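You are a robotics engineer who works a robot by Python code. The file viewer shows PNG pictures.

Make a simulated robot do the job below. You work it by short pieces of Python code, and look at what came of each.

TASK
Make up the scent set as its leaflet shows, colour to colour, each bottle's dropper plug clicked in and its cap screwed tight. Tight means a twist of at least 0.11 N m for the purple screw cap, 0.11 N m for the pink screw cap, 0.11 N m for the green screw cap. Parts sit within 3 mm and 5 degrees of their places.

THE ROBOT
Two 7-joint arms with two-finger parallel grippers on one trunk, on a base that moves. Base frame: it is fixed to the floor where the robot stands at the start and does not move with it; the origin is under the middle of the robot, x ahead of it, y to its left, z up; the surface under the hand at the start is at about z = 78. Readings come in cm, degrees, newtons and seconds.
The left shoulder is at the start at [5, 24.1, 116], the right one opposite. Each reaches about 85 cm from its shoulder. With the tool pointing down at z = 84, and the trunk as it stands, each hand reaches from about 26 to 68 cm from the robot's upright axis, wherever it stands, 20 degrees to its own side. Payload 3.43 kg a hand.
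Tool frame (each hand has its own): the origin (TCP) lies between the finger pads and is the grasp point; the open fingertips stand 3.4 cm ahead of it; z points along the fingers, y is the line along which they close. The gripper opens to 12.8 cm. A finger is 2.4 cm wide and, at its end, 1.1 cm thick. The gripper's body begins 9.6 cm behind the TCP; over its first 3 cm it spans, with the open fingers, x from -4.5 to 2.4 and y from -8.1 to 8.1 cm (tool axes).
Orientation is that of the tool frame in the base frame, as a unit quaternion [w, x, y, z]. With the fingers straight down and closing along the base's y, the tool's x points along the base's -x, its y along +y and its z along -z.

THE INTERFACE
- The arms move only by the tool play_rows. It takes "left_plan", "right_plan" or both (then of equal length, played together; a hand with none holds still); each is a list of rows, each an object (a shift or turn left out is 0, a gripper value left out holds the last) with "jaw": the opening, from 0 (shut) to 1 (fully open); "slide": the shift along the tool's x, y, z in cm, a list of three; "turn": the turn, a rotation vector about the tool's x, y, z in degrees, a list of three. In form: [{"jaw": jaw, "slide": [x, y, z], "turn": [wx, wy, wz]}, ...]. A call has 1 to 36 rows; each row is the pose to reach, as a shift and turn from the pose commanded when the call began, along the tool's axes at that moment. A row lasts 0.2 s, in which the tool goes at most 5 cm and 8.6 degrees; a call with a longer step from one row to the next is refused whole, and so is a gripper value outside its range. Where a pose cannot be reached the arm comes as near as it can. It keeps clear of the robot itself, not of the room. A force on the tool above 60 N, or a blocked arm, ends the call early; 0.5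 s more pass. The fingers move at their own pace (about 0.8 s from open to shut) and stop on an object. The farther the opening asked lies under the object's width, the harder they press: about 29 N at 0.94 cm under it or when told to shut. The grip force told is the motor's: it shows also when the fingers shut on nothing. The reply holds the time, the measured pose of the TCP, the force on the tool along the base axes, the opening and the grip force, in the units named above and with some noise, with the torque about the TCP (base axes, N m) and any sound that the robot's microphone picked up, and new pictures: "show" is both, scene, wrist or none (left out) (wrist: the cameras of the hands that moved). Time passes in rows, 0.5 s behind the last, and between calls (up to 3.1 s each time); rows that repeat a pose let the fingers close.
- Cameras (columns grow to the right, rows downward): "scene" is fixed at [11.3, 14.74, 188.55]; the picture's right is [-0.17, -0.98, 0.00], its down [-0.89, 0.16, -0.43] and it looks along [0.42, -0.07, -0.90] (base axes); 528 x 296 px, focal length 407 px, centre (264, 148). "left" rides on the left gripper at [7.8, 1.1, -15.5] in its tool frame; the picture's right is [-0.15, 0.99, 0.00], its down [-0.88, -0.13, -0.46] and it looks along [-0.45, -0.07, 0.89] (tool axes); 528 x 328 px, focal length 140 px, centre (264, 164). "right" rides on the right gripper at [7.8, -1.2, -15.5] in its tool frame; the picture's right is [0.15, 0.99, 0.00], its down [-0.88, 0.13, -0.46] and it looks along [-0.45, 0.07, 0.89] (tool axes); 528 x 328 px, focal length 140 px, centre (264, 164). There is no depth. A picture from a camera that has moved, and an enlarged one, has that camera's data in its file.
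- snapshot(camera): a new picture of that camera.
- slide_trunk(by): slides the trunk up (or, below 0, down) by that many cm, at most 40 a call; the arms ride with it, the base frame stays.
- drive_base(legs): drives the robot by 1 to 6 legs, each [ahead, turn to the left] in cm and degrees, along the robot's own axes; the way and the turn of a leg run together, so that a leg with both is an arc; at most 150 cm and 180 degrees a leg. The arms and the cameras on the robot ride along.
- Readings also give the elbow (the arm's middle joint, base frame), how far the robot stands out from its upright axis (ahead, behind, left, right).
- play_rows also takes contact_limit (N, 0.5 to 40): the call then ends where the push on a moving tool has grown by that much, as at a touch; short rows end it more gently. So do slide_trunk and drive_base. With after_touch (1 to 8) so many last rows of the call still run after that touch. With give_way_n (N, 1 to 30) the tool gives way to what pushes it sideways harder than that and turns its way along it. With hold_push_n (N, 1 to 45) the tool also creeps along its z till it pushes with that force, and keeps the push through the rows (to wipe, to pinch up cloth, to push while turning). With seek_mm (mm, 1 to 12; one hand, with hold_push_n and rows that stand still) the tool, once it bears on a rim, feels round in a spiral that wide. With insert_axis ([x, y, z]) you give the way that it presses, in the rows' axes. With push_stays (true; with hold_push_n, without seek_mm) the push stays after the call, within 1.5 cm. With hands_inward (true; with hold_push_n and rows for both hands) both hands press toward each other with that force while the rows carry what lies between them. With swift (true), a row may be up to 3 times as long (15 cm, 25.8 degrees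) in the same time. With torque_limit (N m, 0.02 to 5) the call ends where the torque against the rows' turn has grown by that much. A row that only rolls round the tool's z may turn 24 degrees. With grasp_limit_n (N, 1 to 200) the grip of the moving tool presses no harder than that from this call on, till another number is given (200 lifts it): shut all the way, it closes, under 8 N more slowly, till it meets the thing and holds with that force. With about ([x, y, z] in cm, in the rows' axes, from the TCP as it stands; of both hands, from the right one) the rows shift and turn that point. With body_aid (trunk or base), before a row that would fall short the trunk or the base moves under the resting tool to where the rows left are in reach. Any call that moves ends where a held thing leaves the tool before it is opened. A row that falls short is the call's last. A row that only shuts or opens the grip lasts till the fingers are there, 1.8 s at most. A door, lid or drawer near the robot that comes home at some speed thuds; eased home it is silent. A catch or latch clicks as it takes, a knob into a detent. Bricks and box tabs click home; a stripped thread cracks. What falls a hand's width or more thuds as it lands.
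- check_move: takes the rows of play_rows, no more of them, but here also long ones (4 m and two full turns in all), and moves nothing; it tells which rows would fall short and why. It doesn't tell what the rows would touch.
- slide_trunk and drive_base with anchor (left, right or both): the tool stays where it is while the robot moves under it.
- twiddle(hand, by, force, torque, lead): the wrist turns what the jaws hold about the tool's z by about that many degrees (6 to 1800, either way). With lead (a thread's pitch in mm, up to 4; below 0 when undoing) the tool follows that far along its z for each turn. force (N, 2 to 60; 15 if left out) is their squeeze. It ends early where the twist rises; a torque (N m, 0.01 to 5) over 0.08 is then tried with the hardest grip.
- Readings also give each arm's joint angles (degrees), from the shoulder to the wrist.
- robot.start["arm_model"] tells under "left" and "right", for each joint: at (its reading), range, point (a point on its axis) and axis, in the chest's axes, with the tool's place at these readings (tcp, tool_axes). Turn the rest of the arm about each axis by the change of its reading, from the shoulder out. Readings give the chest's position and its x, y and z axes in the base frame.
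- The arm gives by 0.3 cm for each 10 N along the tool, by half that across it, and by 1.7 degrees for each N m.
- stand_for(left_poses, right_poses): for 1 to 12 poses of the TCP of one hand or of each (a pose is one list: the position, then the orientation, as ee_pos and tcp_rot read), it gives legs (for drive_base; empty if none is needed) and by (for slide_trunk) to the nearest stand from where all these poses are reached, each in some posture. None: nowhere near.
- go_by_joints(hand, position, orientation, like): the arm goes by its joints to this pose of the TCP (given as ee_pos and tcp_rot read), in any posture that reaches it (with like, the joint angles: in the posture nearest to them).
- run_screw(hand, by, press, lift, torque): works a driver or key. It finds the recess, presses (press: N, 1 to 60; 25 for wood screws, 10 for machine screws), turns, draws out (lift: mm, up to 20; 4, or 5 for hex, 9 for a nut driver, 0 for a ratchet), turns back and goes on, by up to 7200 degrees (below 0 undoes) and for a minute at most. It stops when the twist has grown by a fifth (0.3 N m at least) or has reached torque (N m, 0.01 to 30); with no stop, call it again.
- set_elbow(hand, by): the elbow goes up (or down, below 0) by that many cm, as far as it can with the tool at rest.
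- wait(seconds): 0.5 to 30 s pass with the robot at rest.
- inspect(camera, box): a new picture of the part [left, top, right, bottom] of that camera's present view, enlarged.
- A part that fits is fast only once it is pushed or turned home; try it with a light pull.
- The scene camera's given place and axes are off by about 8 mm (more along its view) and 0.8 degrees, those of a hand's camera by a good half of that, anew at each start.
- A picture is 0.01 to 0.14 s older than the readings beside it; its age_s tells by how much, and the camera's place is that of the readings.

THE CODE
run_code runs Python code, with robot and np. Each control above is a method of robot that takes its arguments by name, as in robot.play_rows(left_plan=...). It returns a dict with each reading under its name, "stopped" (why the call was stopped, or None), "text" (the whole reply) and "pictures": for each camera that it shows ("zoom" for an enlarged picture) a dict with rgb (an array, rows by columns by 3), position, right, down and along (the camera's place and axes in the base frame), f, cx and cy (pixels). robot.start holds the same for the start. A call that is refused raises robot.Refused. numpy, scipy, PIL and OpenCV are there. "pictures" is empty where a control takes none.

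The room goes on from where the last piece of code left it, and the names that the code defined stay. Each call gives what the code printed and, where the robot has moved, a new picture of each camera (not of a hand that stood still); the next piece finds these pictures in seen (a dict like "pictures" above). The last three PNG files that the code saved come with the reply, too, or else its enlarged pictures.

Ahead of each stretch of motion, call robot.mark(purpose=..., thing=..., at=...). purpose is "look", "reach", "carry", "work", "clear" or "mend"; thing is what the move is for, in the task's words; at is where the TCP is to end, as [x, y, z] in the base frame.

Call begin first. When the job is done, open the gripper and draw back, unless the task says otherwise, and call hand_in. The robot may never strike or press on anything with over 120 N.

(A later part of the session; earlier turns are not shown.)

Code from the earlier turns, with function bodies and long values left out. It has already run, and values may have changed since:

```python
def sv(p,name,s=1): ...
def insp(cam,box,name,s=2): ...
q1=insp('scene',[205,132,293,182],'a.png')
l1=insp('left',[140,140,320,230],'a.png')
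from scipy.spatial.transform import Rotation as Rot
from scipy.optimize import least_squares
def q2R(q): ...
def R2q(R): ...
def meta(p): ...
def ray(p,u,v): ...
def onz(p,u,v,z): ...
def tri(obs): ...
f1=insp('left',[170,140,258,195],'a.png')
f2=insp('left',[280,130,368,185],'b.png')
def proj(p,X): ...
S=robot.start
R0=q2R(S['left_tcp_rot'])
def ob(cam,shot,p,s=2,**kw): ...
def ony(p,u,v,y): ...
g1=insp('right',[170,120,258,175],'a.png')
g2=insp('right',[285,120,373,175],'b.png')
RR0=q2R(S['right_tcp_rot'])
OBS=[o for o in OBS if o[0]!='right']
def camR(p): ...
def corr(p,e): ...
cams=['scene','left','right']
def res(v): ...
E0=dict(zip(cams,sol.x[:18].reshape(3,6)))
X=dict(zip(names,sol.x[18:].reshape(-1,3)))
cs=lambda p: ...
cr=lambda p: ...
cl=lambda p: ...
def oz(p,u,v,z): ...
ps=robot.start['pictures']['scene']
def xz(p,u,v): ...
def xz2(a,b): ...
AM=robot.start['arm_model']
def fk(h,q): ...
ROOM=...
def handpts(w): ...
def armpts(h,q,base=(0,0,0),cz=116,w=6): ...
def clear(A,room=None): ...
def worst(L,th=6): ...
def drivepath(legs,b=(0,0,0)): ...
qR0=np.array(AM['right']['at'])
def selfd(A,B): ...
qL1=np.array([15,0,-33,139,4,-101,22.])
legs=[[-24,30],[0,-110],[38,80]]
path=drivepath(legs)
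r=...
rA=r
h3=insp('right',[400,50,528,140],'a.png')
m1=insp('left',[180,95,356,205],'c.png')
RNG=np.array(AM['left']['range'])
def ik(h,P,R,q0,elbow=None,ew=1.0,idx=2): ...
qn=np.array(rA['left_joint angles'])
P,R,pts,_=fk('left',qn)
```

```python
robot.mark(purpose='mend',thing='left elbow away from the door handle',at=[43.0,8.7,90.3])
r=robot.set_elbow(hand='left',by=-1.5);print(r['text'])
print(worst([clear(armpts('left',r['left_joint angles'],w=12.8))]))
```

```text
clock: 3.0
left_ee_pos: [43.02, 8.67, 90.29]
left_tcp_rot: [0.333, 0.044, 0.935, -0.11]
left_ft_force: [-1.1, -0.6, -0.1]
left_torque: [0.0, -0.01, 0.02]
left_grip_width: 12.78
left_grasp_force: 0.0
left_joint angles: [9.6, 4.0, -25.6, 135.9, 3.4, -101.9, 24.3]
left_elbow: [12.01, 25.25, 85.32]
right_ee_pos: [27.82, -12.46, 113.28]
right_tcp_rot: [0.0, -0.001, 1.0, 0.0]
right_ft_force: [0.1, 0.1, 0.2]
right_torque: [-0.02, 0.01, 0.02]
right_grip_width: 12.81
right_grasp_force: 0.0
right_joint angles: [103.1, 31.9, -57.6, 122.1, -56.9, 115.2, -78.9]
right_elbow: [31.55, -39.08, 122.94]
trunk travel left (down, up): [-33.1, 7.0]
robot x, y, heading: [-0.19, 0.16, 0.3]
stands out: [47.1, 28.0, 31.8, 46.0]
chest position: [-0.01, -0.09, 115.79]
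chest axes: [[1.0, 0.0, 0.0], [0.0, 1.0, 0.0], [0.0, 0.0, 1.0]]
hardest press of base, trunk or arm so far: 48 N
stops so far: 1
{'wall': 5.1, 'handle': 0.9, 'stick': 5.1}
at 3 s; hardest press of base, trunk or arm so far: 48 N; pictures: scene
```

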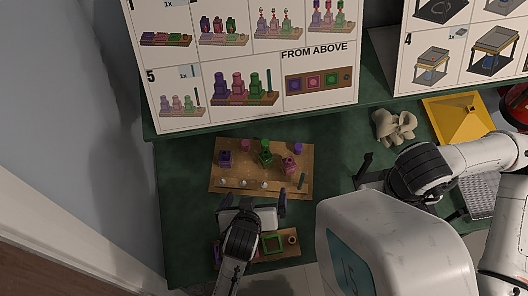

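```python
qn=np.array(r['left_joint angles'])
legs=[[-12,0],[-18,25],[0,-99]]
path=drivepath(legs,(-.19,.16,.3));print(np.array(path[-1]))
wl=worst([clear(armpts('left',qn,b,116,12.8)) for b in path[30:]]);wr=worst([clear(armpts('right',qR0,b,116,12.8)) for b in path])
print(worst([clear(armpts('left',qn,b,116,12.8)) for b in path[:30]]),wl,wr)
if min(wl.values())>1.5:
    b=path[-1];Rb=Rot.from_euler('z',b[2],degrees=True).as_matrix();at=Rb@np.array(r['left_ee_pos'])+[b[0],b[1],0]
    robot.mark(purpose='reach',thing='purple bottle (step away from the wall)',at=[round(float(x),1) for x in at])
    r=robot.drive_base(legs=legs);print(r['text'])
```

```text
[-29.604  -3.859 -73.7  ]
{'wall': 4.9, 'handle': 0.7, 'rack': 4.0, 'tube': 6.0, 'stick': 5.7} {'wall': 3.9, 'handle': 0.2, 'rack': 4.0} {}
at 3 s; hardest press of base, trunk or arm so far: 48 N; pictures: none, as the robot has not moved
```

```python
for legs in ([[-12,0],[-18,20]],[[-12,0],[-22,20]],[[-16,0],[-18,24]],[[-10,0],[-24,20]],[[-10,0],[-24,18]],[[-32,14]],[[-34,15]],[[-6,0],[-27,17]]):
    path=drivepath(legs,(-.19,.16,.3));C=[clear(armpts('left',qn,b,116,12.8)) for b in path]
    print(legs,np.array(path[-1]),worst(C),np.round([c['handle'] for c in C[::3]],1))
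```

```text
[[-12, 0], [-18, 20]] [-29.81   -3.105  20.3  ] {'wall': 4.1, 'handle': 0.7, 'rack': 4.0, 'tube': 6.0, 'stick': 5.7} [0.7 0.7 0.7 0.7 0.7 0.8 1.1 1.7 2.4 3.2 4.5 5.7 5.4 5.4 4.9 4.  3.2 2.5 2.  1.4]
[[-12, 0], [-22, 20]] [-33.726  -3.817  20.3  ] {'wall': 4.2, 'handle': 0.7, 'rack': 4.0, 'tube': 6.0, 'stick': 5.7} [0.7 0.7 0.7 0.7 0.7 0.8 1.1 1.7 2.4 3.2 4.6 5.7 5.6 5.9 5.  4.2 3.5 2.9 2.5 3. ]
[[-16, 0], [-18, 24]] [-33.648  -3.73   24.3  ] {'wall': 4.0, 'handle': 0.7, 'rack': 4.0, 'tube': 6.0, 'stick': 5.8} [0.7 0.7 0.7 0.7 0.9 1.5 2.5 3.6 4.9 6.2 6.2 6.  6.2 5.1 4.  3.  2.1 1.3 1.6 4.2]
[[-10, 0], [-24, 20]] [-33.684  -4.162  20.3  ] {'wall': 4.2, 'handle': 0.7, 'rack': 4.0, 'tube': 6.0, 'stick': 5.7} [0.7 0.7 0.7 0.7 0.7 0.7 0.8 1.1 1.4 2.  3.1 5.6 5.3 5.5 5.1 4.3 3.6 3.1 2.7 3.1]
[[-10, 0], [-24, 18]] [-33.777  -3.755  18.3  ] {'wall': 4.3, 'handle': 0.7, 'rack': 4.0, 'tube': 6.0, 'stick': 5.7} [0.7 0.7 0.7 0.7 0.7 0.7 0.8 1.1 1.4 2.  3.  5.5 5.4 5.6 5.5 4.8 4.2 3.7 3.4 3.4]
[[-32, 14]] [-31.852  -3.896  14.3  ] {'wall': 4.5, 'handle': 0.5, 'rack': 4.0} [0.7 0.5 1.5 4.2 5.3 5.7 5.7 5.5 5.3 5.1]
[[-34, 15]] [-33.779  -4.441  15.3  ] {'wall': 4.5, 'handle': 0.5, 'rack': 4.0} [0.7 0.5 1.9 4.9 5.3 6.  5.6 5.3 5.1 5.3]
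[[-6, 0], [-27, 17]] [-32.774  -3.987  17.3  ] {'wall': 4.3, 'handle': 0.7, 'rack': 4.0, 'stick': 5.7} [0.7 0.7 0.7 0.7 0.7 0.7 0.7 0.7 0.7 0.8 0.9 2.6 5.3 5.2 5.5 5.2 4.7 4.2 3.9 3.9]
at 3 s; hardest press of base, trunk or arm so far: 48 N; pictures: none, as the robot has not moved
```

```python
legs=[[-7,0],[-26,17],[0,-87]]
path=drivepath(legs,(-.19,.16,.3));print(np.array(path[-1]))
b=path[-1];Rb=Rot.from_euler('z',b[2],degrees=True).as_matrix();at=Rb@np.array(r['left_ee_pos'])+[b[0],b[1],0]
robot.mark(purpose='reach',thing='purple bottle (step away from the wall)',at=[round(float(x),1) for x in at])
r=robot.drive_base(legs=legs);print(r['text'])
```

```text
[-32.79  -3.84 -69.7 ]
clock: 9.3
left_ee_pos: [-9.13, -41.01, 90.29]
left_tcp_rot: [0.21, 0.567, 0.746, -0.279]
left_ft_force: [0.6, -0.3, 0.7]
left_torque: [0.0, 0.04, 0.0]
left_grip_width: 12.78
left_grasp_force: 0.1
left_joint angles: [9.6, 4.0, -25.6, 135.9, 3.4, -101.8, 24.3]
left_elbow: [-4.53, -6.06, 85.3]
right_ee_pos: [-34.71, -34.27, 113.31]
right_tcp_rot: [0.0, 0.568, 0.823, 0.0]
right_ft_force: [0.1, -0.9, 1.1]
right_torque: [-0.03, 0.0, -0.02]
right_grip_width: 12.81
right_grasp_force: 0.1
right_joint angles: [103.1, 32.0, -57.5, 122.2, -56.8, 115.2, -78.8]
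right_elbow: [-58.21, -47.11, 122.94]
trunk travel left (down, up): [-33.0, 7.1]
robot x, y, heading: [-32.7, -4.18, -69.4]
stands out: [47.2, 28.0, 31.8, 46.1]
chest position: [-32.69, -3.88, 115.84]
chest axes: [[0.3543, -0.9351, 0.0], [0.9351, 0.3543, 0.0], [0.0, -0.0001, 1.0]]
hardest press of base, trunk or arm so far: 48 N
stops so far: 1
at 9 s; hardest press of base, trunk or arm so far: 48 N; pictures: scene, right, left
```

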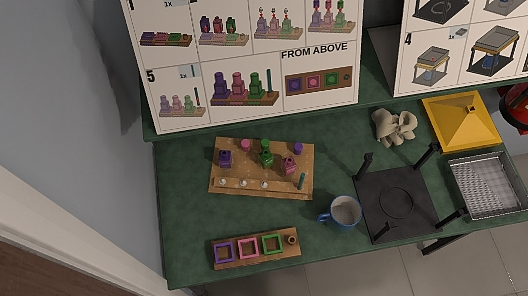

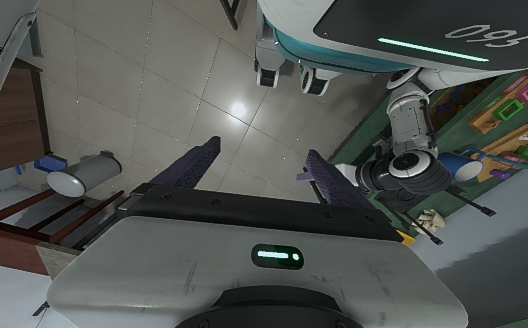

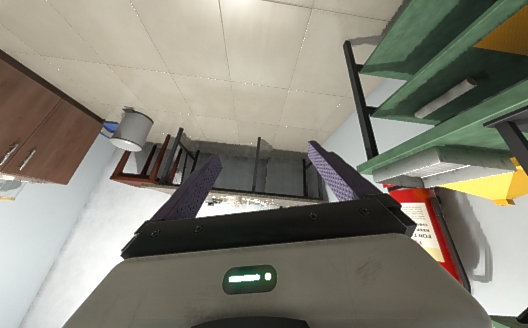

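```python
rB=r
n1=insp('right',[190,0,350,105],'a.png')
n2=insp('left',[320,0,528,200],'b.png')
s2=insp('scene',[205,220,305,276],'c.png')
```

```text
at 9 s; hardest press of base, trunk or arm so far: 48 N; pictures: a.png, b.png, c.png
```

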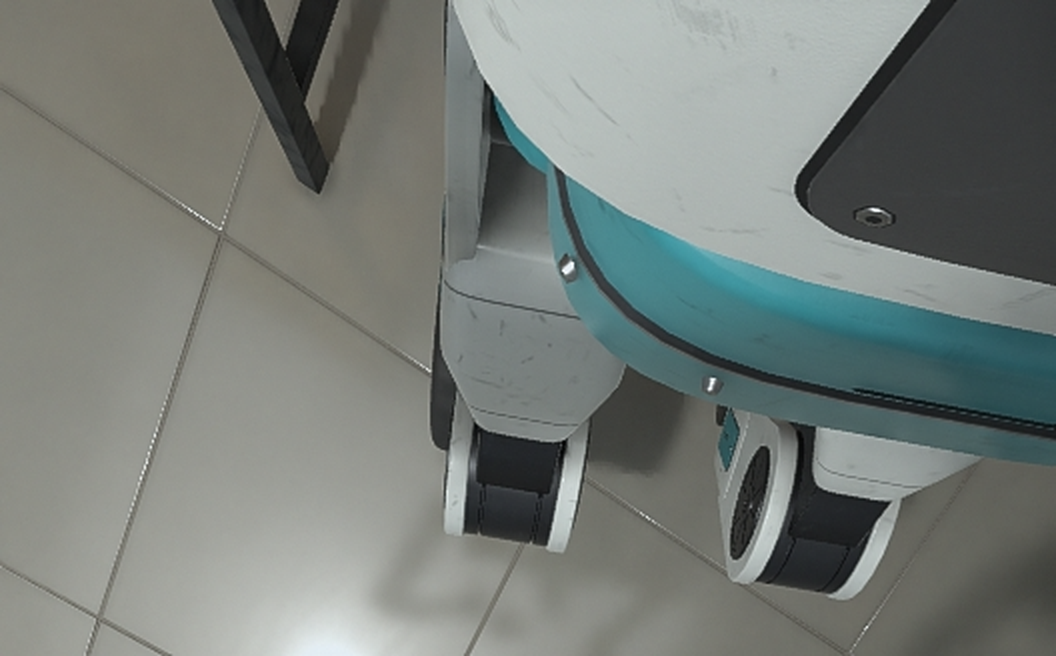

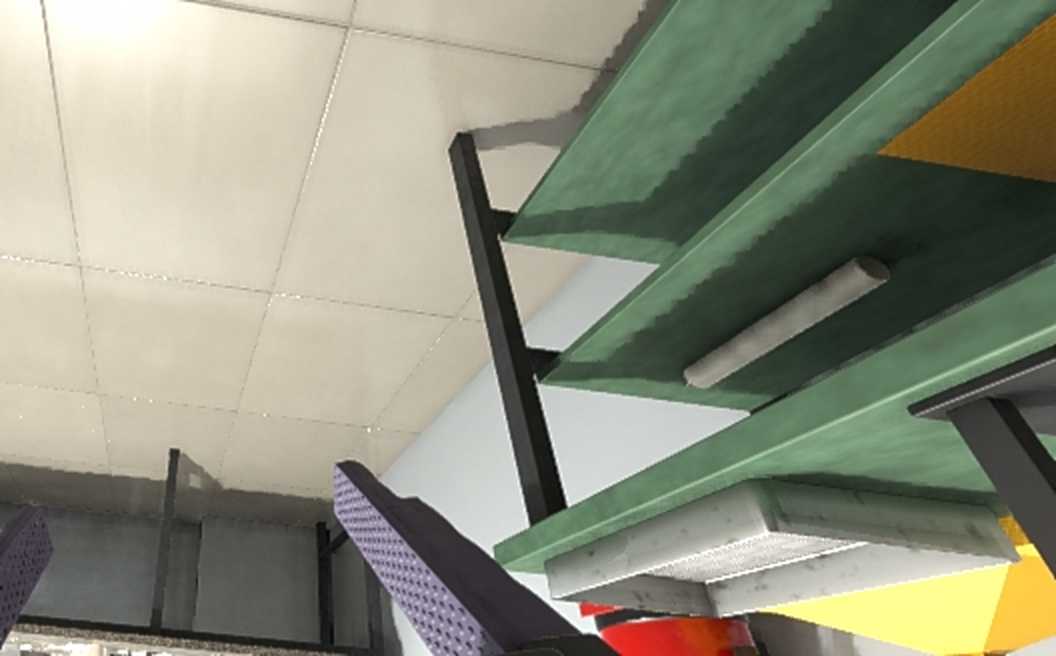

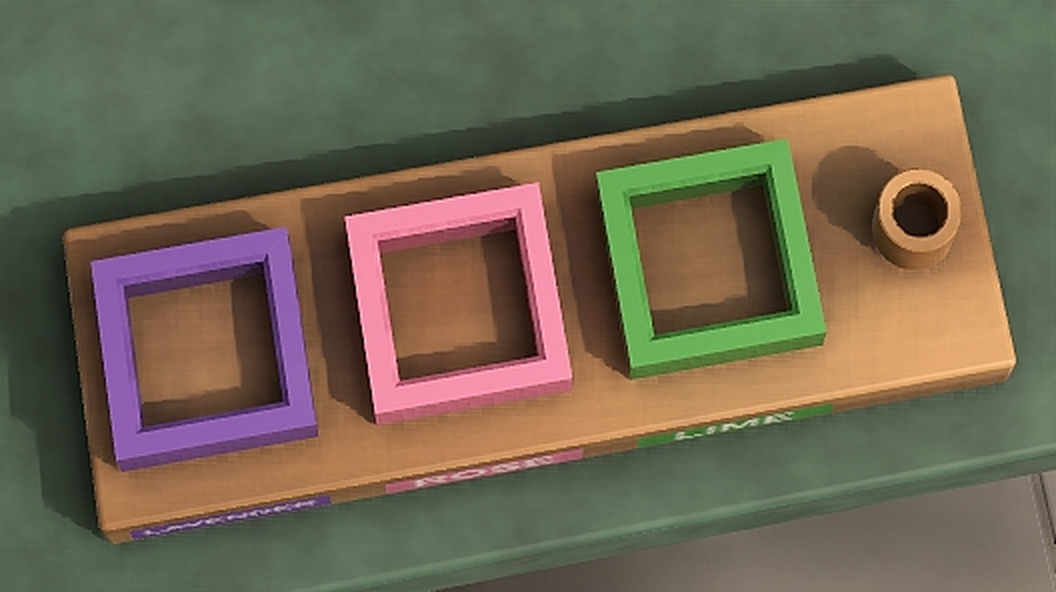

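```python
print('stool leg',oz(cr(n1),318,192,0),[oz(cr(n1),240,0,z) for z in (20,40,60)])
print('post foot',oz(cl(n2),460,135,0))
for rr in (S,rA,rB):
    for h in ('left','right'):
        p={id(S):robot.start['pictures'][h],id(rA):{'left':m1,'right':h3}[h],id(rB):{'left':n2,'right':n1}[h]}[id(rr)]
        R=q2R(rr[h+'_tcp_rot']);print(h,R.T@(p['position']-rr[h+'_ee_pos']),R.T@p['along'],R.T@p['right'])
from scipy.interpolate import PchipInterpolator
from scipy.spatial.transform import Slerp
def ori(yaw,tilt=0):
    # yaw: heading of the tool's -x; tilt: fingers lean forward along that heading
    return (Rot.from_euler('z',yaw,degrees=True)*Rot.from_euler('y',-tilt,degrees=True)).as_matrix()@np.diag([-1,1,-1.])
ST={'r':rB}
def cur():
    r=ST['r'];return np.array(r['left_ee_pos']),q2R(r['left_tcp_rot']),r['left_grip_width']
def mkpath(way,v=3.0,w=7.0,start=None,ramp=2.5):
    P,R,g=start or cur()
    Ps=[P];Rs=[R];Gs=[g]
    for x in way:
        Ps.append(np.array(x[0],float));Rs.append(Rs[-1] if len(x)<2 or x[1] is None else x[1]);Gs.append(Gs[-1] if len(x)<3 or x[2] is None else x[2])
    dt=[max(np.linalg.norm(Ps[i+1]-Ps[i])/v,np.degrees(Rot.from_matrix(Rs[i].T@Rs[i+1]).magnitude())/w,0.3) for i in range(len(way))]
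    T=np.r_[0,np.cumsum(dt)]
    fp=PchipInterpolator(T,np.array(Ps));fg=PchipInterpolator(T,Gs)
    fr=PchipInterpolator(T,np.array([Rot.from_matrix(R.T@x).as_rotvec() for x in Rs]))
    n=int(np.ceil(T[-1]+ramp-0.5))
    while True:
        k=np.arange(n)+.5;sp=np.minimum(1,np.minimum(k,n-k)/ramp);t=np.cumsum(sp);t=t/t[-1]*T[-1]
        out=[(fp(x),R@Rot.from_rotvec(fr(x)).as_matrix(),float(fg(x))) for x in t]
        pr=[(P,R,g)]+out
        if all(np.linalg.norm(b[0]-a[0])<4.9 and np.degrees(Rot.from_matrix(a[1].T@b[1]).magnitude())<8.4 for a,b in zip(pr,pr[1:])): return out
        n+=1
def rows(path,jaw=True,start=None):
    P,R,g=start or cur();L=[]
    for p,r_,w in path:
        d={'slide':[float(x) for x in R.T@(p-P)],'turn':[float(x) for x in np.degrees(Rot.from_matrix(R.T@r_).as_rotvec())]}
        if jaw: d['jaw']=float(np.clip(w/12.8,0,1))
        L.append(d)
    return L
def brief(r):
    skip=('right_','chest','trunk travel','robot x','stands out','hardest','stops so far','left_tcp_rot')
    print(' | '.join(l for l in r['text'].split('\n') if not l.startswith(skip)).replace('left_',''),'| cz',r['chest position'][2])
    R=q2R(r['left_tcp_rot']);print('   yaw %.1f'%np.degrees(np.arctan2(-R[0,1],R[1,1])),'z axis',R[:,2])
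def play(L,**kw):
    r=robot.play_rows(left_plan=L,**kw);ST['r']=r;brief(r);return r
def move(way,v=3.0,w=7.0,purpose=None,thing=None,ramp=2.5,**kw):
    jaw=any(len(x)>2 and x[2] is not None for x in way)
    path=mkpath(way,v,w,ramp=ramp);L=rows(path,jaw)
    c=robot.check_move(left_plan=L)
    if 'every row is in reach' not in c['text']: raise RuntimeError(c['text'])
    if purpose: mark(purpose,thing,way[-1][0])
    return play(L,**kw)
def mark(purpose,thing,at): robot.mark(purpose=purpose,thing=thing,at=[round(float(x),1) for x in at])
def sim(path,base,cz,q=None,room=None):
    # two extremes of the elbow: least joint change, and as low as it goes
    Rb=Rot.from_euler('z',base[2],degrees=True).as_matrix();o=np.array([base[0],base[1],cz])
    q=np.array(ST['r']['left_joint angles'] if q is None else q,float);C=[];em=0
    for p,r_,w in path:
        q,e=ik('left',Rb.T@(p-o),Rb.T@r_,q);em=max(em,e);C.append(clear(armpts('left',q,base,cz,w),room))
    return worst(C),round(em,2),q,Rb@fk('left',q)[2][3]+o
```

```text
stool leg [-73.78   -3.724   0.   ] [array([-79.385,   0.902,  20.   ]), array([-71.827,  -4.342,  40.   ]), array([-64.269,  -9.585,  60.   ])]
post foot [ 32.045 -66.89    0.   ]
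left [  7.595   1.262 -15.821] [-0.451 -0.068  0.89 ] [-0.147  0.989  0.001]
right [  7.612  -1.135 -15.54 ] [-0.45   0.066  0.89 ] [0.145 0.989 0.001]
left [  7.762   1.239 -15.669] [-0.45  -0.067  0.89 ] [-0.146  0.989  0.   ]
right [  7.612  -1.125 -15.54 ] [-0.45   0.065  0.891] [0.145 0.989 0.001]
left [  7.634   1.022 -15.632] [-0.453 -0.067  0.889] [-0.149  0.989 -0.001]
right [  7.657  -0.956 -15.5  ] [-0.452  0.066  0.889] [0.146 0.989 0.001]
at 9 s; hardest press of base, trunk or arm so far: 48 N; pictures: none, as the robot has not moved
```

```python
b0=(-32.7,-4.05,-69.3);legs=[[47.4,63.7]];path=drivepath(legs,b0);b1=path[-1];print(np.array(b1))
Rz=lambda a:Rot.from_euler('z',a,degrees=True).as_matrix()
Pf=np.array([36,12,93.]);Rf=ori(-8,28)
D=Rz(b0[2]-b1[2]);Pt=D@(Pf-[b1[0],b1[1],0])+[b0[0],b0[1],0];Rt=D@Rf;print(Pt)
P,R,g=cur();mid=(P+Pt)/2+[1.5,-2,0.5]
way=[(Pt,Rt,7.0)]
print(sim(mkpath(way,4),b0,116))
r=move(way,4,purpose='reach',thing='purple bottle')
qn=np.array(r['left_joint angles']);cz=r['chest position'][2]
wl=worst([clear(armpts('left',qn,b,cz,7)) for b in path],10);wr=worst([clear(armpts('right',qR0,b,cz,12.8)) for b in path],12);print(wl,wr)
if min(wl.values())>3:
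    mark('reach','purple bottle',Pf)
    r=robot.drive_base(legs=legs);ST['r']=r;print(r['text'])
```

```text
[  3.024 -31.412  -5.6  ]
[ 20.829 -14.378  93.   ]
({}, np.float64(2.52), array([ 157.917,  146.24 , -121.271,  137.023,   63.985, -109.173,   -6.461]), array([ 6.102, 14.219, 92.605]))
Traceback (most recent call last):
  File "code28", line 9, in <module>
    r=move(way,4,purpose='reach',thing='purple bottle')
  File "code27", line 49, in move
    if 'every row is in reach' not in c['text']: raise RuntimeError(c['text'])
                                                 ^^^^^^^^^^^^^^^^^^^^^^^^^^^^^
RuntimeError: left hand would fall short: row 4, 5, 6, 7, 8, 9, 10, 11, 12, 13 (row 4: joint 4 at its end (1 is at the shoulder); short by 2.9 cm and 1.0 degrees; another posture of the arm reaches the last pose; with body_aid the robot looks for a place from which the rows are in reach)
at 9 s; hardest press of base, trunk or arm so far: 48 N; pictures: scene
```

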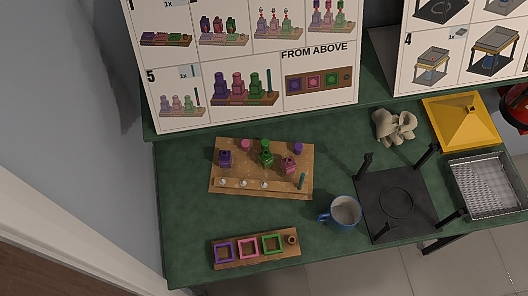

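```python
Pf=np.array([38,12,93.]);Rf=ori(-8,28)
Pt=D@(Pf-[b1[0],b1[1],0])+[b0[0],b0[1],0];Rt=D@Rf;print(Pt)
P,R,g=cur();mid=Rz(b0[2])@np.array([44,30,92])+[b0[0],b0[1],0]
def sl(Ra,Rb,t): return Ra@Rot.from_rotvec(t*Rot.from_matrix(Ra.T@Rb).as_rotvec()).as_matrix()
way=[(mid,sl(R,Rt,.5),10),(Pt,Rt,7.0)]
s=sim(mkpath(way,4),b0,116);print(s)
assert min(s[0].values(),default=9)>3
r=move(way,4,purpose='reach',thing='purple bottle')
qn=np.array(r['left_joint angles']);cz=r['chest position'][2]
wl=worst([clear(armpts('left',qn,b,cz,7)) for b in path],12);wr=worst([clear(armpts('right',qR0,b,cz,12.8)) for b in path],12);print(wl,wr)
if min(wl.values(),default=9)>3:
    mark('reach','purple bottle',Pf)
    r=robot.drive_base(legs=legs);ST['r']=r;print(r['text'])
```

```text
[ 21.716 -16.171  93.   ]
({'post2': 3.8}, np.float64(0.0), array([ -11.905,   31.795,   53.776,  134.594,   57.677, -114.99 ,   -9.099]), array([ 6.738,  9.891, 90.807]))
clock: 12.4 | ee_pos: [21.79, -16.37, 92.94] | ft_force: [0.4, 0.0, 0.3] | torque: [-0.01, -0.02, 0.03] | grip_width: 7.13 | grasp_force: 0.1 | joint angles: [-28.9, 41.7, 56.0, 134.4, 66.7, -99.1, -0.8] | elbow: [8.68, 16.73, 96.12] | left joints allow a turn about the tool's z of: [180.0, -180.0] | cz 115.84
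   yaw -71.8 z axis [ 0.15  -0.451 -0.88 ]
{'handle': 8.3, 'table': 11.3, 'rack': 7.5, 'tube': 7.4, 'mug': 3.1, 'post2': 3.7, 'stick': 7.6} {}
clock: 15.8
left_ee_pos: [38.96, 11.56, 92.97]
left_tcp_rot: [0.245, 0.07, 0.967, -0.017]
left_ft_force: [-0.5, 0.1, 0.6]
left_torque: [0.02, 0.02, 0.0]
left_grip_width: 7.13
left_grasp_force: 0.0
left_joint angles: [-28.8, 41.8, 56.0, 134.5, 66.7, -99.2, -0.6]
left_elbow: [3.47, 14.5, 95.91]
right_ee_pos: [29.97, -46.86, 113.28]
right_tcp_rot: [0.0, 0.049, 0.999, 0.0]
right_ft_force: [0.1, 0.3, 0.1]
right_torque: [-0.01, 0.02, -0.01]
right_grip_width: 12.81
right_grasp_force: 0.1
right_joint angles: [103.1, 32.0, -57.4, 122.1, -56.8, 115.3, -78.9]
right_elbow: [30.82, -73.68, 123.22]
trunk travel left (down, up): [-33.0, 7.1]
robot x, y, heading: [3.83, -31.5, -5.8]
stands out: [37.8, 28.0, 53.4, 46.1]
chest position: [3.58, -31.74, 115.96]
chest axes: [[0.9952, -0.0978, -0.0001], [0.0978, 0.9952, 0.0], [0.0001, 0.0, 1.0]]
hardest press of base, trunk or arm so far: 48 N
stops so far: 1
cut short: leg 1
at 16 s; hardest press of base, trunk or arm so far: 48 N; pictures: scene, right, left
```

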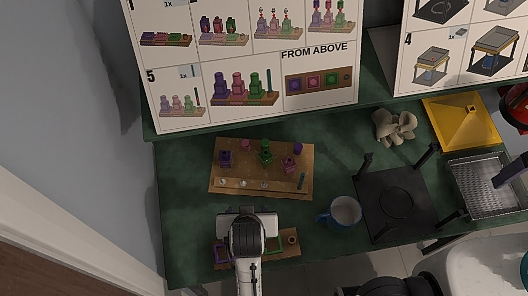

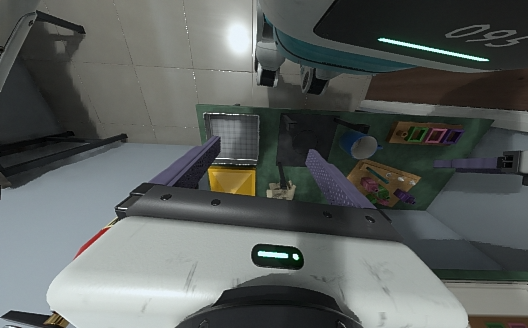

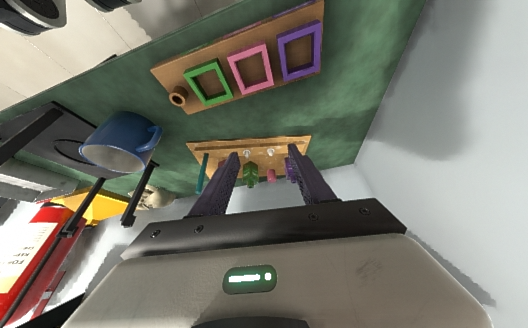

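```python
rC=r;BASE=(3.7,-31.6,-5.6)
c1=insp('left',[145,0,335,120],'a.png')
c2=insp('left',[180,120,320,207],'b.png')
c3=insp('right',[340,108,500,208],'c.png')
```

```text
at 16 s; hardest press of base, trunk or arm so far: 48 N; pictures: a.png, b.png, c.png
```

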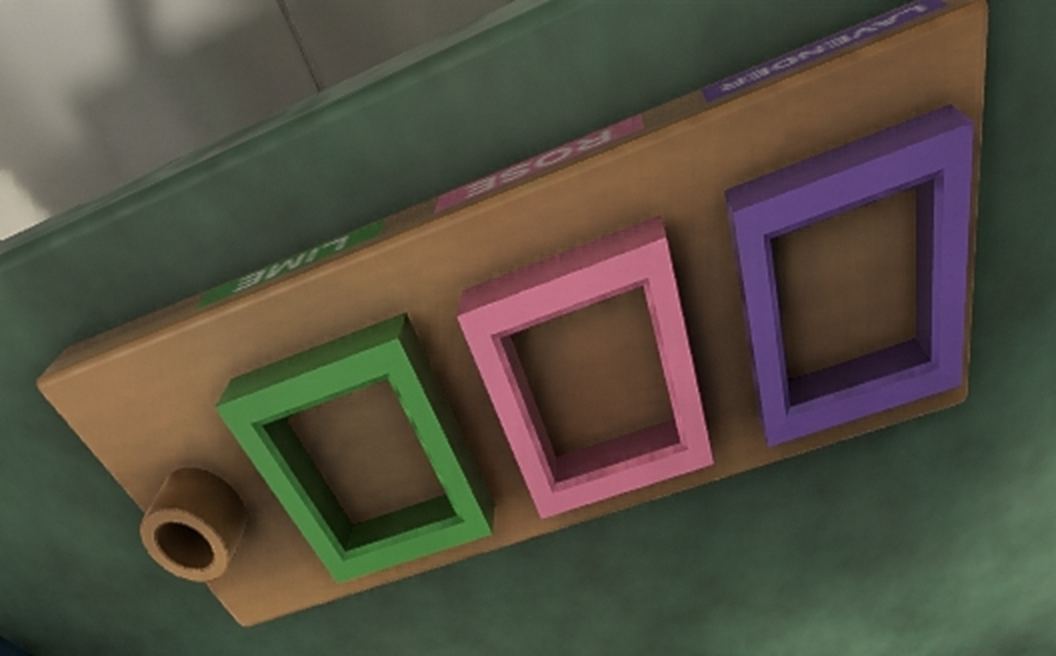

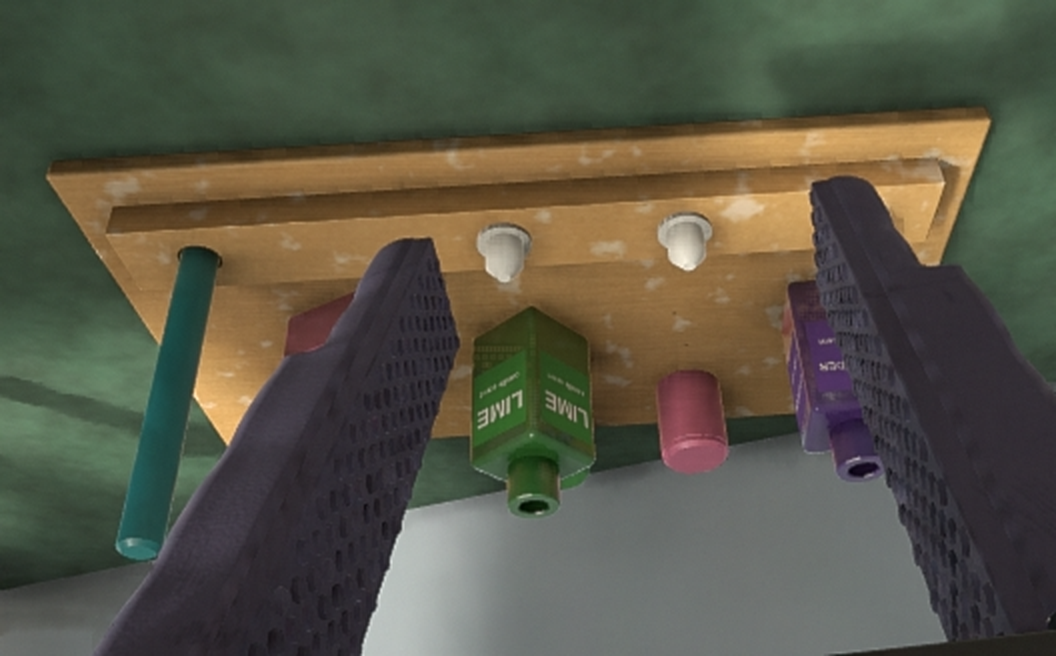

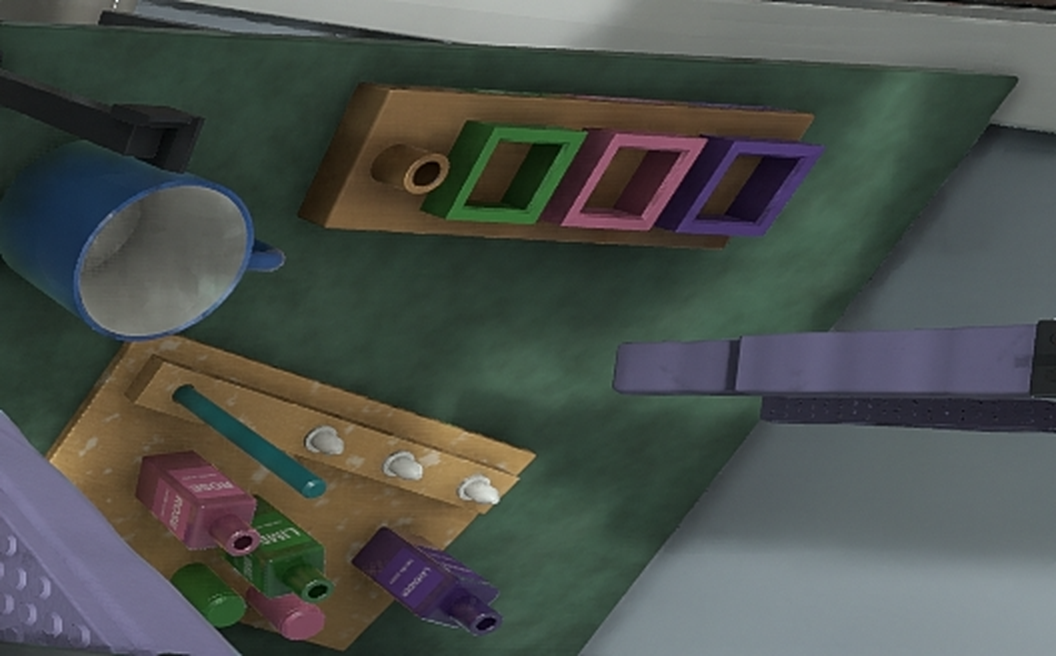

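```python
SH={0:S,1:rA,2:rC}
ob('left',1,m1,bNR=(45,108),bNL=(987,160),sNR=(98,168),sNL=(920,220),plug3=(470,261),plug2=(648,272),pinkNeck=(295,433),greenNeck=(472,460),purpNeck=(776,473),capP=(621,421),stickBot=(186,203))
ob('left',2,c1,gFL=(490,536),gFR=(338,584),gNR=(216,406),gNL=(398,337),pFL=(714,464),pFR=(542,518),pNR=(457,316),pNL=(667,239),vFL=(961,386),vFR=(768,447),vNR=(733,213),vNL=(974,124),tube=(184,545),rNR=(37,384),rFR=(244,627))
ob('left',2,c2,bNR=(47,176),bNL=(991,119),sNR=(105,233),sNL=(945,181),plug3=(505,278),plug2=(689,266),greenNeck=(534,505),purpNeck=(859,468),capP=(696,456),stickTop=(138,548),stickBot=(200,260))
ob('right',2,c3,gFL=(535,222),gFR=(446,219),gNR=(493,127),gNL=(587,131),pFL=(650,230),pFR=(561,226),pNR=(614,133),pNL=(706,138),vFL=(761,237),vFR=(674,232),vNR=(733,140),vNL=(823,146),tube=(427,173),plug3=(340,447),plug2=(420,472),plug1=(497,497),stickTop=(316,488),pinkNeck=(243,541),greenNeck=(317,591),purpNeck=(486,622),capP=(303,623),capG=(226,611),bNL=(537,455),rNL=(814,115))
ob('scene',0,s2,vFL=(91,262),vFR=(288,227),vNR=(317,427),vNL=(115,462),pFL=(344,217),pFR=(538,183),pNR=(572,379),pNL=(375,414))
ob('scene',0,q1,purpNeck=(234,248),greenNeck=(730,244),capP=(485,124),capG=(719,116))
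ob('left',0,l1,sNL=(901,331))
TIPS=[('right',g1,(602,199),1,-6.4),('right',g1,(606,384),-1,-6.4),('right',g2,(294,351),1,6.4),('right',g2,(244,514),-1,6.4),
      ('left',f1,(577,169),1,-6.39),('left',f1,(633,331),-1,-6.39),('left',f2,(337,134),1,6.39),('left',f2,(338,316),-1,6.39),
      ('left',c2,(432,238),1,-3.565),('left',c2,(460,345),-1,-3.565),('left',c2,(811,183),1,3.565)]
NOM={'left':(np.array([7.7,1.15,-15.6]),R0.T@camR(f1)),'right':(np.array([7.7,-1.15,-15.5]),RR0.T@camR(g1))}
rv=lambda x:Rot.from_rotvec(np.radians(x)).as_matrix()
def mount(c,e): return NOM[c][0]+e[:3],NOM[c][1]@rv(e[3:])
SCN=(np.array(ps['position']),camR(ps))
def campose(c,rr,e,d=np.zeros(6)):
    if c=='scene': return SCN[0]+SCN[1]@e[:3],SCN[1]@rv(e[3:])
    P=np.array(rr[c+'_ee_pos'])+d[:3];R=rv(d[3:])@q2R(rr[c+'_tcp_rot']);m,M=mount(c,e);return P+R@m,R@M
def pj(pose,p,X):
    d=(np.asarray(X)-pose[0])@pose[1];return np.stack([p['cx']+p['f']*d[...,0]/d[...,2],p['cy']+p['f']*d[...,1]/d[...,2]],-1)
EE={'scene':E0['scene'].copy(),'left':np.zeros(6),'right':np.zeros(6)}
def C(c,p,rr=None):
    o,M=campose(c,rr or ST['r'],EE[c]);q=dict(meta(p));q['position']=o;q['right'],q['down'],q['along']=M.T;return q
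GRP=[['gFL','gFR','gNL','gNR','pFL','pFR','pNL','pNR','vNL','vNR','vFL','vFR'],['plug1','plug2','plug3'],['bFR','bNR','bNL'],['rFR','rNR','rNL'],['sNR','sFR','sNL','stickBot'],['pinkNeck','greenNeck','purpNeck'],['capP','capG','capV']]
def BA(show=None):
    global X,TIP
    names=[n for n in sorted(set(o[3] for o in OBS)) if len(set(o[:2] for o in OBS if o[3]==n))>1]
    X0=np.array([tri([(C(x[0],x[2],SH[x[1]]),x[4],x[5]) for x in OBS if x[3]==n])[0] for n in names])
    shots=sorted(set(o[:2] for o in OBS));ns=len(shots);O=[o for o in OBS if o[3] in names]
    def res(v):
        E=dict(zip(cams,v[:18].reshape(3,6)));tp=v[18:21];Dd=dict(zip(shots,v[21:21+6*ns].reshape(-1,6)));X=dict(zip(names,v[21+6*ns:].reshape(-1,3)));r=[]
        cp={k:campose(k[0],SH[k[1]],E[k[0]],Dd[k]) for k in shots}
        for c,s,p,n,u,w in O: r+=list((pj(cp[(c,s)],p,X[n])-[u,w])/0.5)
        mm={c:mount(c,E[c]) for c in cams[1:]}
        for c,p,uv,sx,y in TIPS: r+=list((pj(mm[c],p,[tp[0]*sx,y+np.sign(y)*tp[1],tp[2]])-np.array(uv)/2)/1.5)
        r+=list((tp-[1.15,0,3.35])/[.1,.06,.08])
        for c in cams:
            k=1 if c=='scene' else .6
            r+=list(E[c][:3]/(k*.8))+list(E[c][3:]/(k*.7))
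        for k in shots: r+=list(Dd[k]/[.03,.03,.03,.08,.08,.08])
        for grp in GRP:
            z=np.array([X[n][2] for n in grp if n in X])
            if len(z): r+=list((z-z.mean())/0.02)
        return np.array(r)
    sol=least_squares(res,np.r_[np.concatenate([EE[c] for c in cams]),1.15,0,3.35,np.zeros(6*ns),X0.ravel()],loss='soft_l1',max_nfev=25)
    EE.update(zip(cams,sol.x[:18].reshape(3,6)));X=dict(zip(names,sol.x[21+6*ns:].reshape(-1,3)));TIP=sol.x[18:21]
    sd=np.sqrt(np.diag(np.linalg.inv(sol.jac.T@sol.jac)))
    print(EE,'sd left',sd[6:12],'tip',TIP,'rms',np.sqrt(np.mean(sol.fun**2)))
    rr=sol.fun[:2*len(O)].reshape(-1,2)
    print('big',[(o[0],o[1],o[3],x.round(1)) for o,x in zip(O,rr) if np.linalg.norm(x)>3]);print('tips',sol.fun[2*len(O):2*len(O)+2*len(TIPS)].round(1))
    for n,s in zip(names,sd[21+6*ns:].reshape(-1,3)):
        if show is None or n in show: print(n,X[n],s.round(2))
    return dict(zip(shots,sol.x[21:21+6*ns].reshape(-1,6)))
print(BA())
```

```text
{'scene': array([ 0.905,  0.175, -0.427,  0.016,  0.956,  0.266]), 'left': array([ 0.182,  0.13 ,  0.037,  0.526, -0.016,  0.087]), 'right': array([-0.318, -0.019, -0.411,  0.235, -0.017,  0.139])} sd left [0.075 0.054 0.141 0.152 0.137 0.087] tip [1.152 0.038 3.208] rms 0.8923455968243172
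big [('scene', 0, 'tube', array([1.1, 2.9])), ('left', 0, 'gFL', array([-0. ,  3.2])), ('right', 0, 'capV', array([0.7, 4.8])), ('left', 2, 'gFL', array([ 2.8, -1.6])), ('left', 2, 'purpNeck', array([3.1, 0.3])), ('right', 2, 'plug3', array([0. , 3.4])), ('right', 2, 'plug2', array([-0.5,  3.5])), ('right', 2, 'plug1', array([-0.4,  3.1]))]
tips [ 0.   0.5 -1.5 -0.7  0.7 -0.9  0.1  0.5  1.2 -0.4  0.2  0.6 -0.4  0.4 -0.2 -0.4  0.4 -0.5 -0.  -0.7  0.  -0.1]
bFR [ 60.443 -12.271  78.807] [0.13 0.07 0.12]
bNL [51.12  21.025 78.804] [0.13 0.06 0.11]
bNR [43.422 -7.632 78.804] [0.1  0.05 0.11]
capG [62.236  2.467 82.195] [0.11 0.07 0.12]
capP [63.056  8.184 82.19 ] [0.11 0.06 0.12]
capV [59.102 -6.818 82.184] [0.11 0.06 0.12]
gFL [35.219  8.571 81.976] [0.1  0.04 0.12]
gFR [35.185  3.695 81.973] [0.1  0.04 0.12]
gNL [30.324  8.602 81.968] [0.1  0.04 0.12]
gNR [30.311  3.718 81.955] [0.1  0.04 0.12]
greenNeck [57.009  3.253 86.147] [0.1  0.05 0.11]
pFL [35.26  14.932 81.989] [0.1  0.04 0.12]
pFR [35.217 10.046 81.963] [0.1  0.04 0.12]
pNL [30.392 14.948 81.96 ] [0.1  0.04 0.12]
pNR [30.346 10.062 81.949] [0.1  0.04 0.12]
pinkNeck [53.655 -2.721 86.155] [0.09 0.05 0.11]
plug1 [52.987 16.496 81.705] [0.11 0.05 0.11]
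plug2 [51.407 10.746 81.702] [0.1  0.05 0.11]
plug3 [49.844  4.989 81.702] [0.1  0.04 0.11]
purpNeck [58.981 14.704 86.149] [0.11 0.06 0.11]
rFR [36.407 -0.973 80.264] [0.1  0.04 0.12]
rNL [29.215 22.029 80.269] [0.11 0.05 0.12]
rNR [29.016 -0.95  80.26 ] [0.1  0.04 0.12]
sFR [48.018 -7.34  80.09 ] [0.11 0.05 0.12]
sNL [52.097 19.227 80.086] [0.14 0.05 0.11]
sNR [45.155 -6.589 80.068] [0.1  0.05 0.11]
stickBot [47.21  -4.61  80.101] [0.11 0.05 0.11]
stickTop [47.212 -4.601 90.225] [0.09 0.04 0.11]
tube [32.684  0.862 82.544] [0.1  0.04 0.12]
vFL [35.327 21.266 81.963] [0.11 0.05 0.12]
vFR [35.284 16.364 81.962] [0.1  0.04 0.12]
vNL [30.446 21.312 81.958] [0.11 0.05 0.12]
vNR [30.395 16.398 81.951] [0.1  0.05 0.12]
{('left', 0): array([ 0.005, -0.004,  0.069,  0.001,  0.05 , -0.077]), ('left', 1): array([ 0.013,  0.043,  0.015,  0.028, -0.021,  0.045]), ('left', 2): array([-0.046, -0.088, -0.049, -0.047, -0.   ,  0.01 ]), ('right', 0): array([ 0.017,  0.013, -0.026, -0.068, -0.016, -0.041]), ('right', 2): array([-0.003, -0.009,  0.015,  0.083,  0.029,  0.028]), ('scene', 0): array([ 0.,  0.,  0.,  0., -0., -0.])}
at 16 s; hardest press of base, trunk or arm so far: 48 N; pictures: none, as the robot has not moved
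```

```python
def handpts(w):
    L=[]
    for s in (-1,1):
        for z,t in [(3.4,1.1),(1.5,1.2),(0,1.2),(-1,2.0),(-3,2.2),(-6,2.4),(-9.6,2.6)]:
            for x in (-1.2,0,1.2):
                for y in (w/2,w/2+t): L.append([x,s*y,z,0])
    for y in np.linspace(-8.1,8.1,13):
        for x in ((-4.5,-2.6,0,2.6) if abs(y)<2.5 else (-2.6,0,2.6)):
            for z in (-9.6,-12,-15): L.append([x,y,z,0])
    L+=[[8.3,1.1,-16.5,2.8],[0,0,-18,3.8],[0,0,-21,3.6]]
    return np.array(L)
ROOM['stick']=([46.6,-5.2,78],[47.8,-4,90.3])
hd=lambda a:np.array([np.cos(np.radians(a)),np.sin(np.radians(a)),0]);UP=np.array([0,0,1.])
Rg=ori(-12.8,25);G=np.array([58.98,14.70,82.9]);Pg=G-1.85*Rg[:,2]
way=[(Pg-6*hd(-12.8)+3.5*UP,Rg,5.8),(Pg-2*hd(-12.8)+1.6*UP,Rg,5.8),(Pg,Rg,5.8)]
s=sim(mkpath(way,3),BASE,116);print(s)
assert min(s[0].values(),default=9)>2
r=move(way,3,purpose='reach',thing='purple bottle')
rD=r
d1=insp('left',[190,110,340,203],'a.png')
d2=insp('left',[80,40,400,240],'b.png')
```

```text
({'handle': 5.5, 'shelf': 4.3, 'table': 3.0}, np.float64(0.0), array([ 12.232,  55.622,   3.629,  89.234,  59.207, -80.13 ,  -9.792]), array([19.146, 16.895, 99.421]))
clock: 18.2 | ee_pos: [58.28, 15.13, 84.44] | ft_force: [0.3, -0.5, -0.2] | torque: [0.0, -0.02, -0.01] | grip_width: 5.91 | grasp_force: 0.0 | joint angles: [12.5, 59.0, 0.2, 88.4, 62.6, -77.4, -8.4] | elbow: [18.63, 17.98, 100.9] | left joints allow a turn about the tool's z of: [170.0, -270.0] | cz 115.96
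   yaw -12.5 z axis [ 0.408 -0.096 -0.908]
at 18 s; hardest press of base, trunk or arm so far: 48 N; pictures: scene, left, a.png, b.png
```

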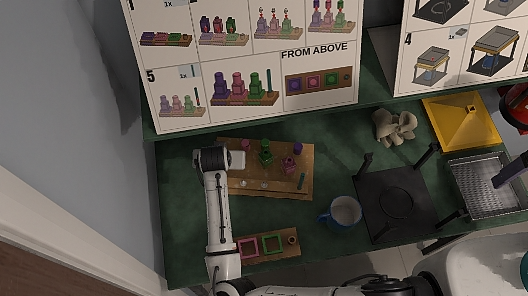

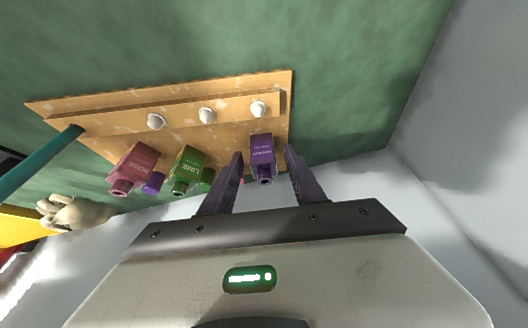

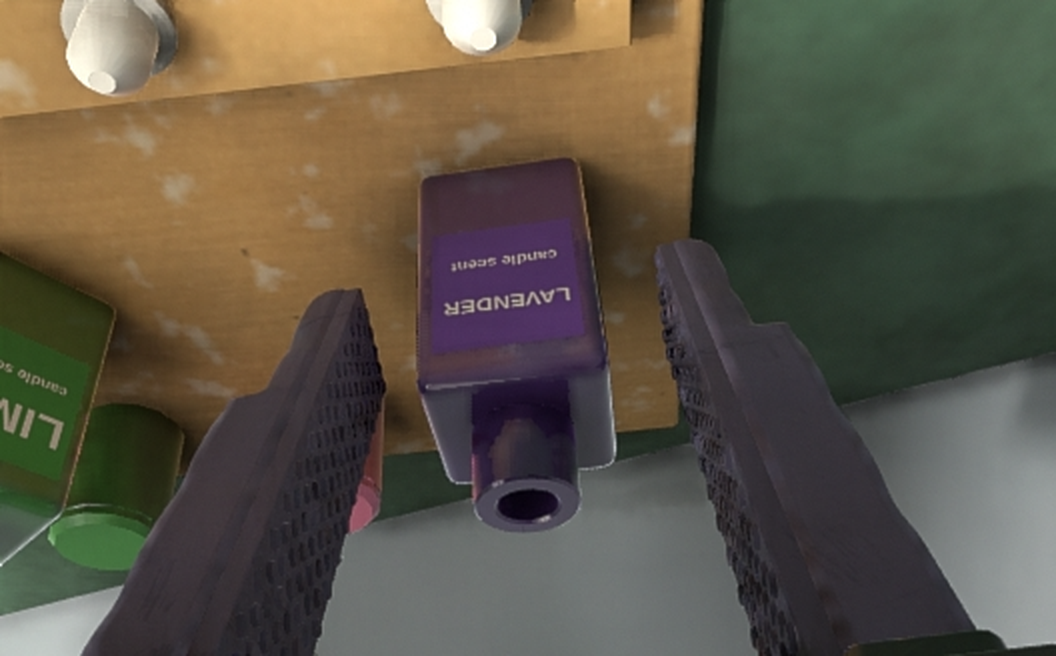

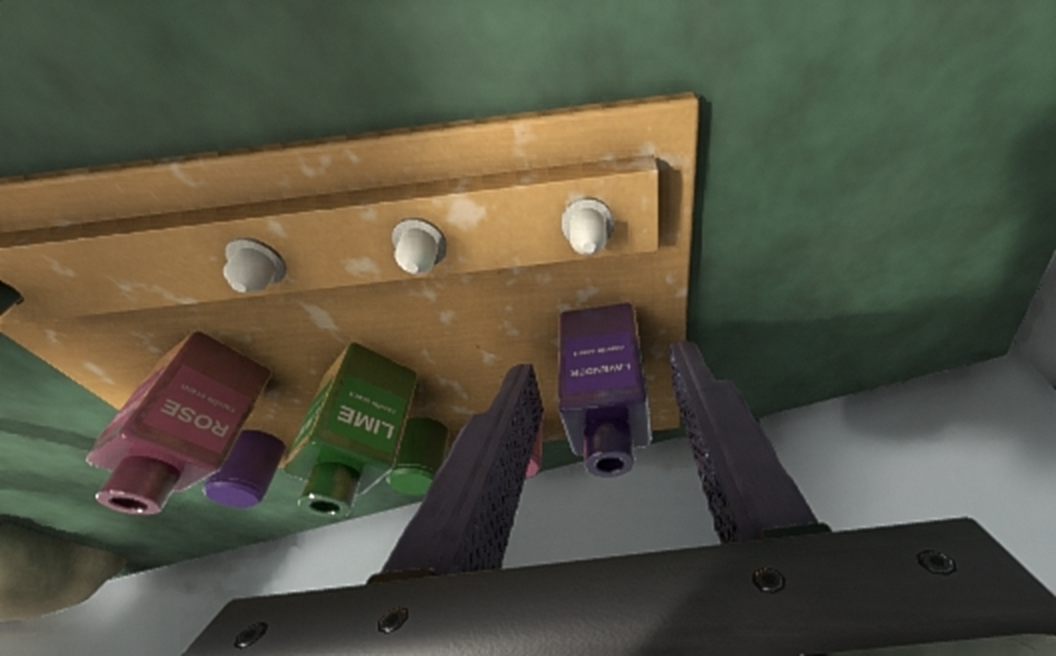

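```python
d3=insp('left',[190,80,290,142],'a.png')
d4=insp('left',[95,105,240,200],'b.png')
d5=insp('right',[355,160,443,215],'c.png')
```

```text
at 18 s; hardest press of base, trunk or arm so far: 48 N; pictures: a.png, b.png, c.png
```

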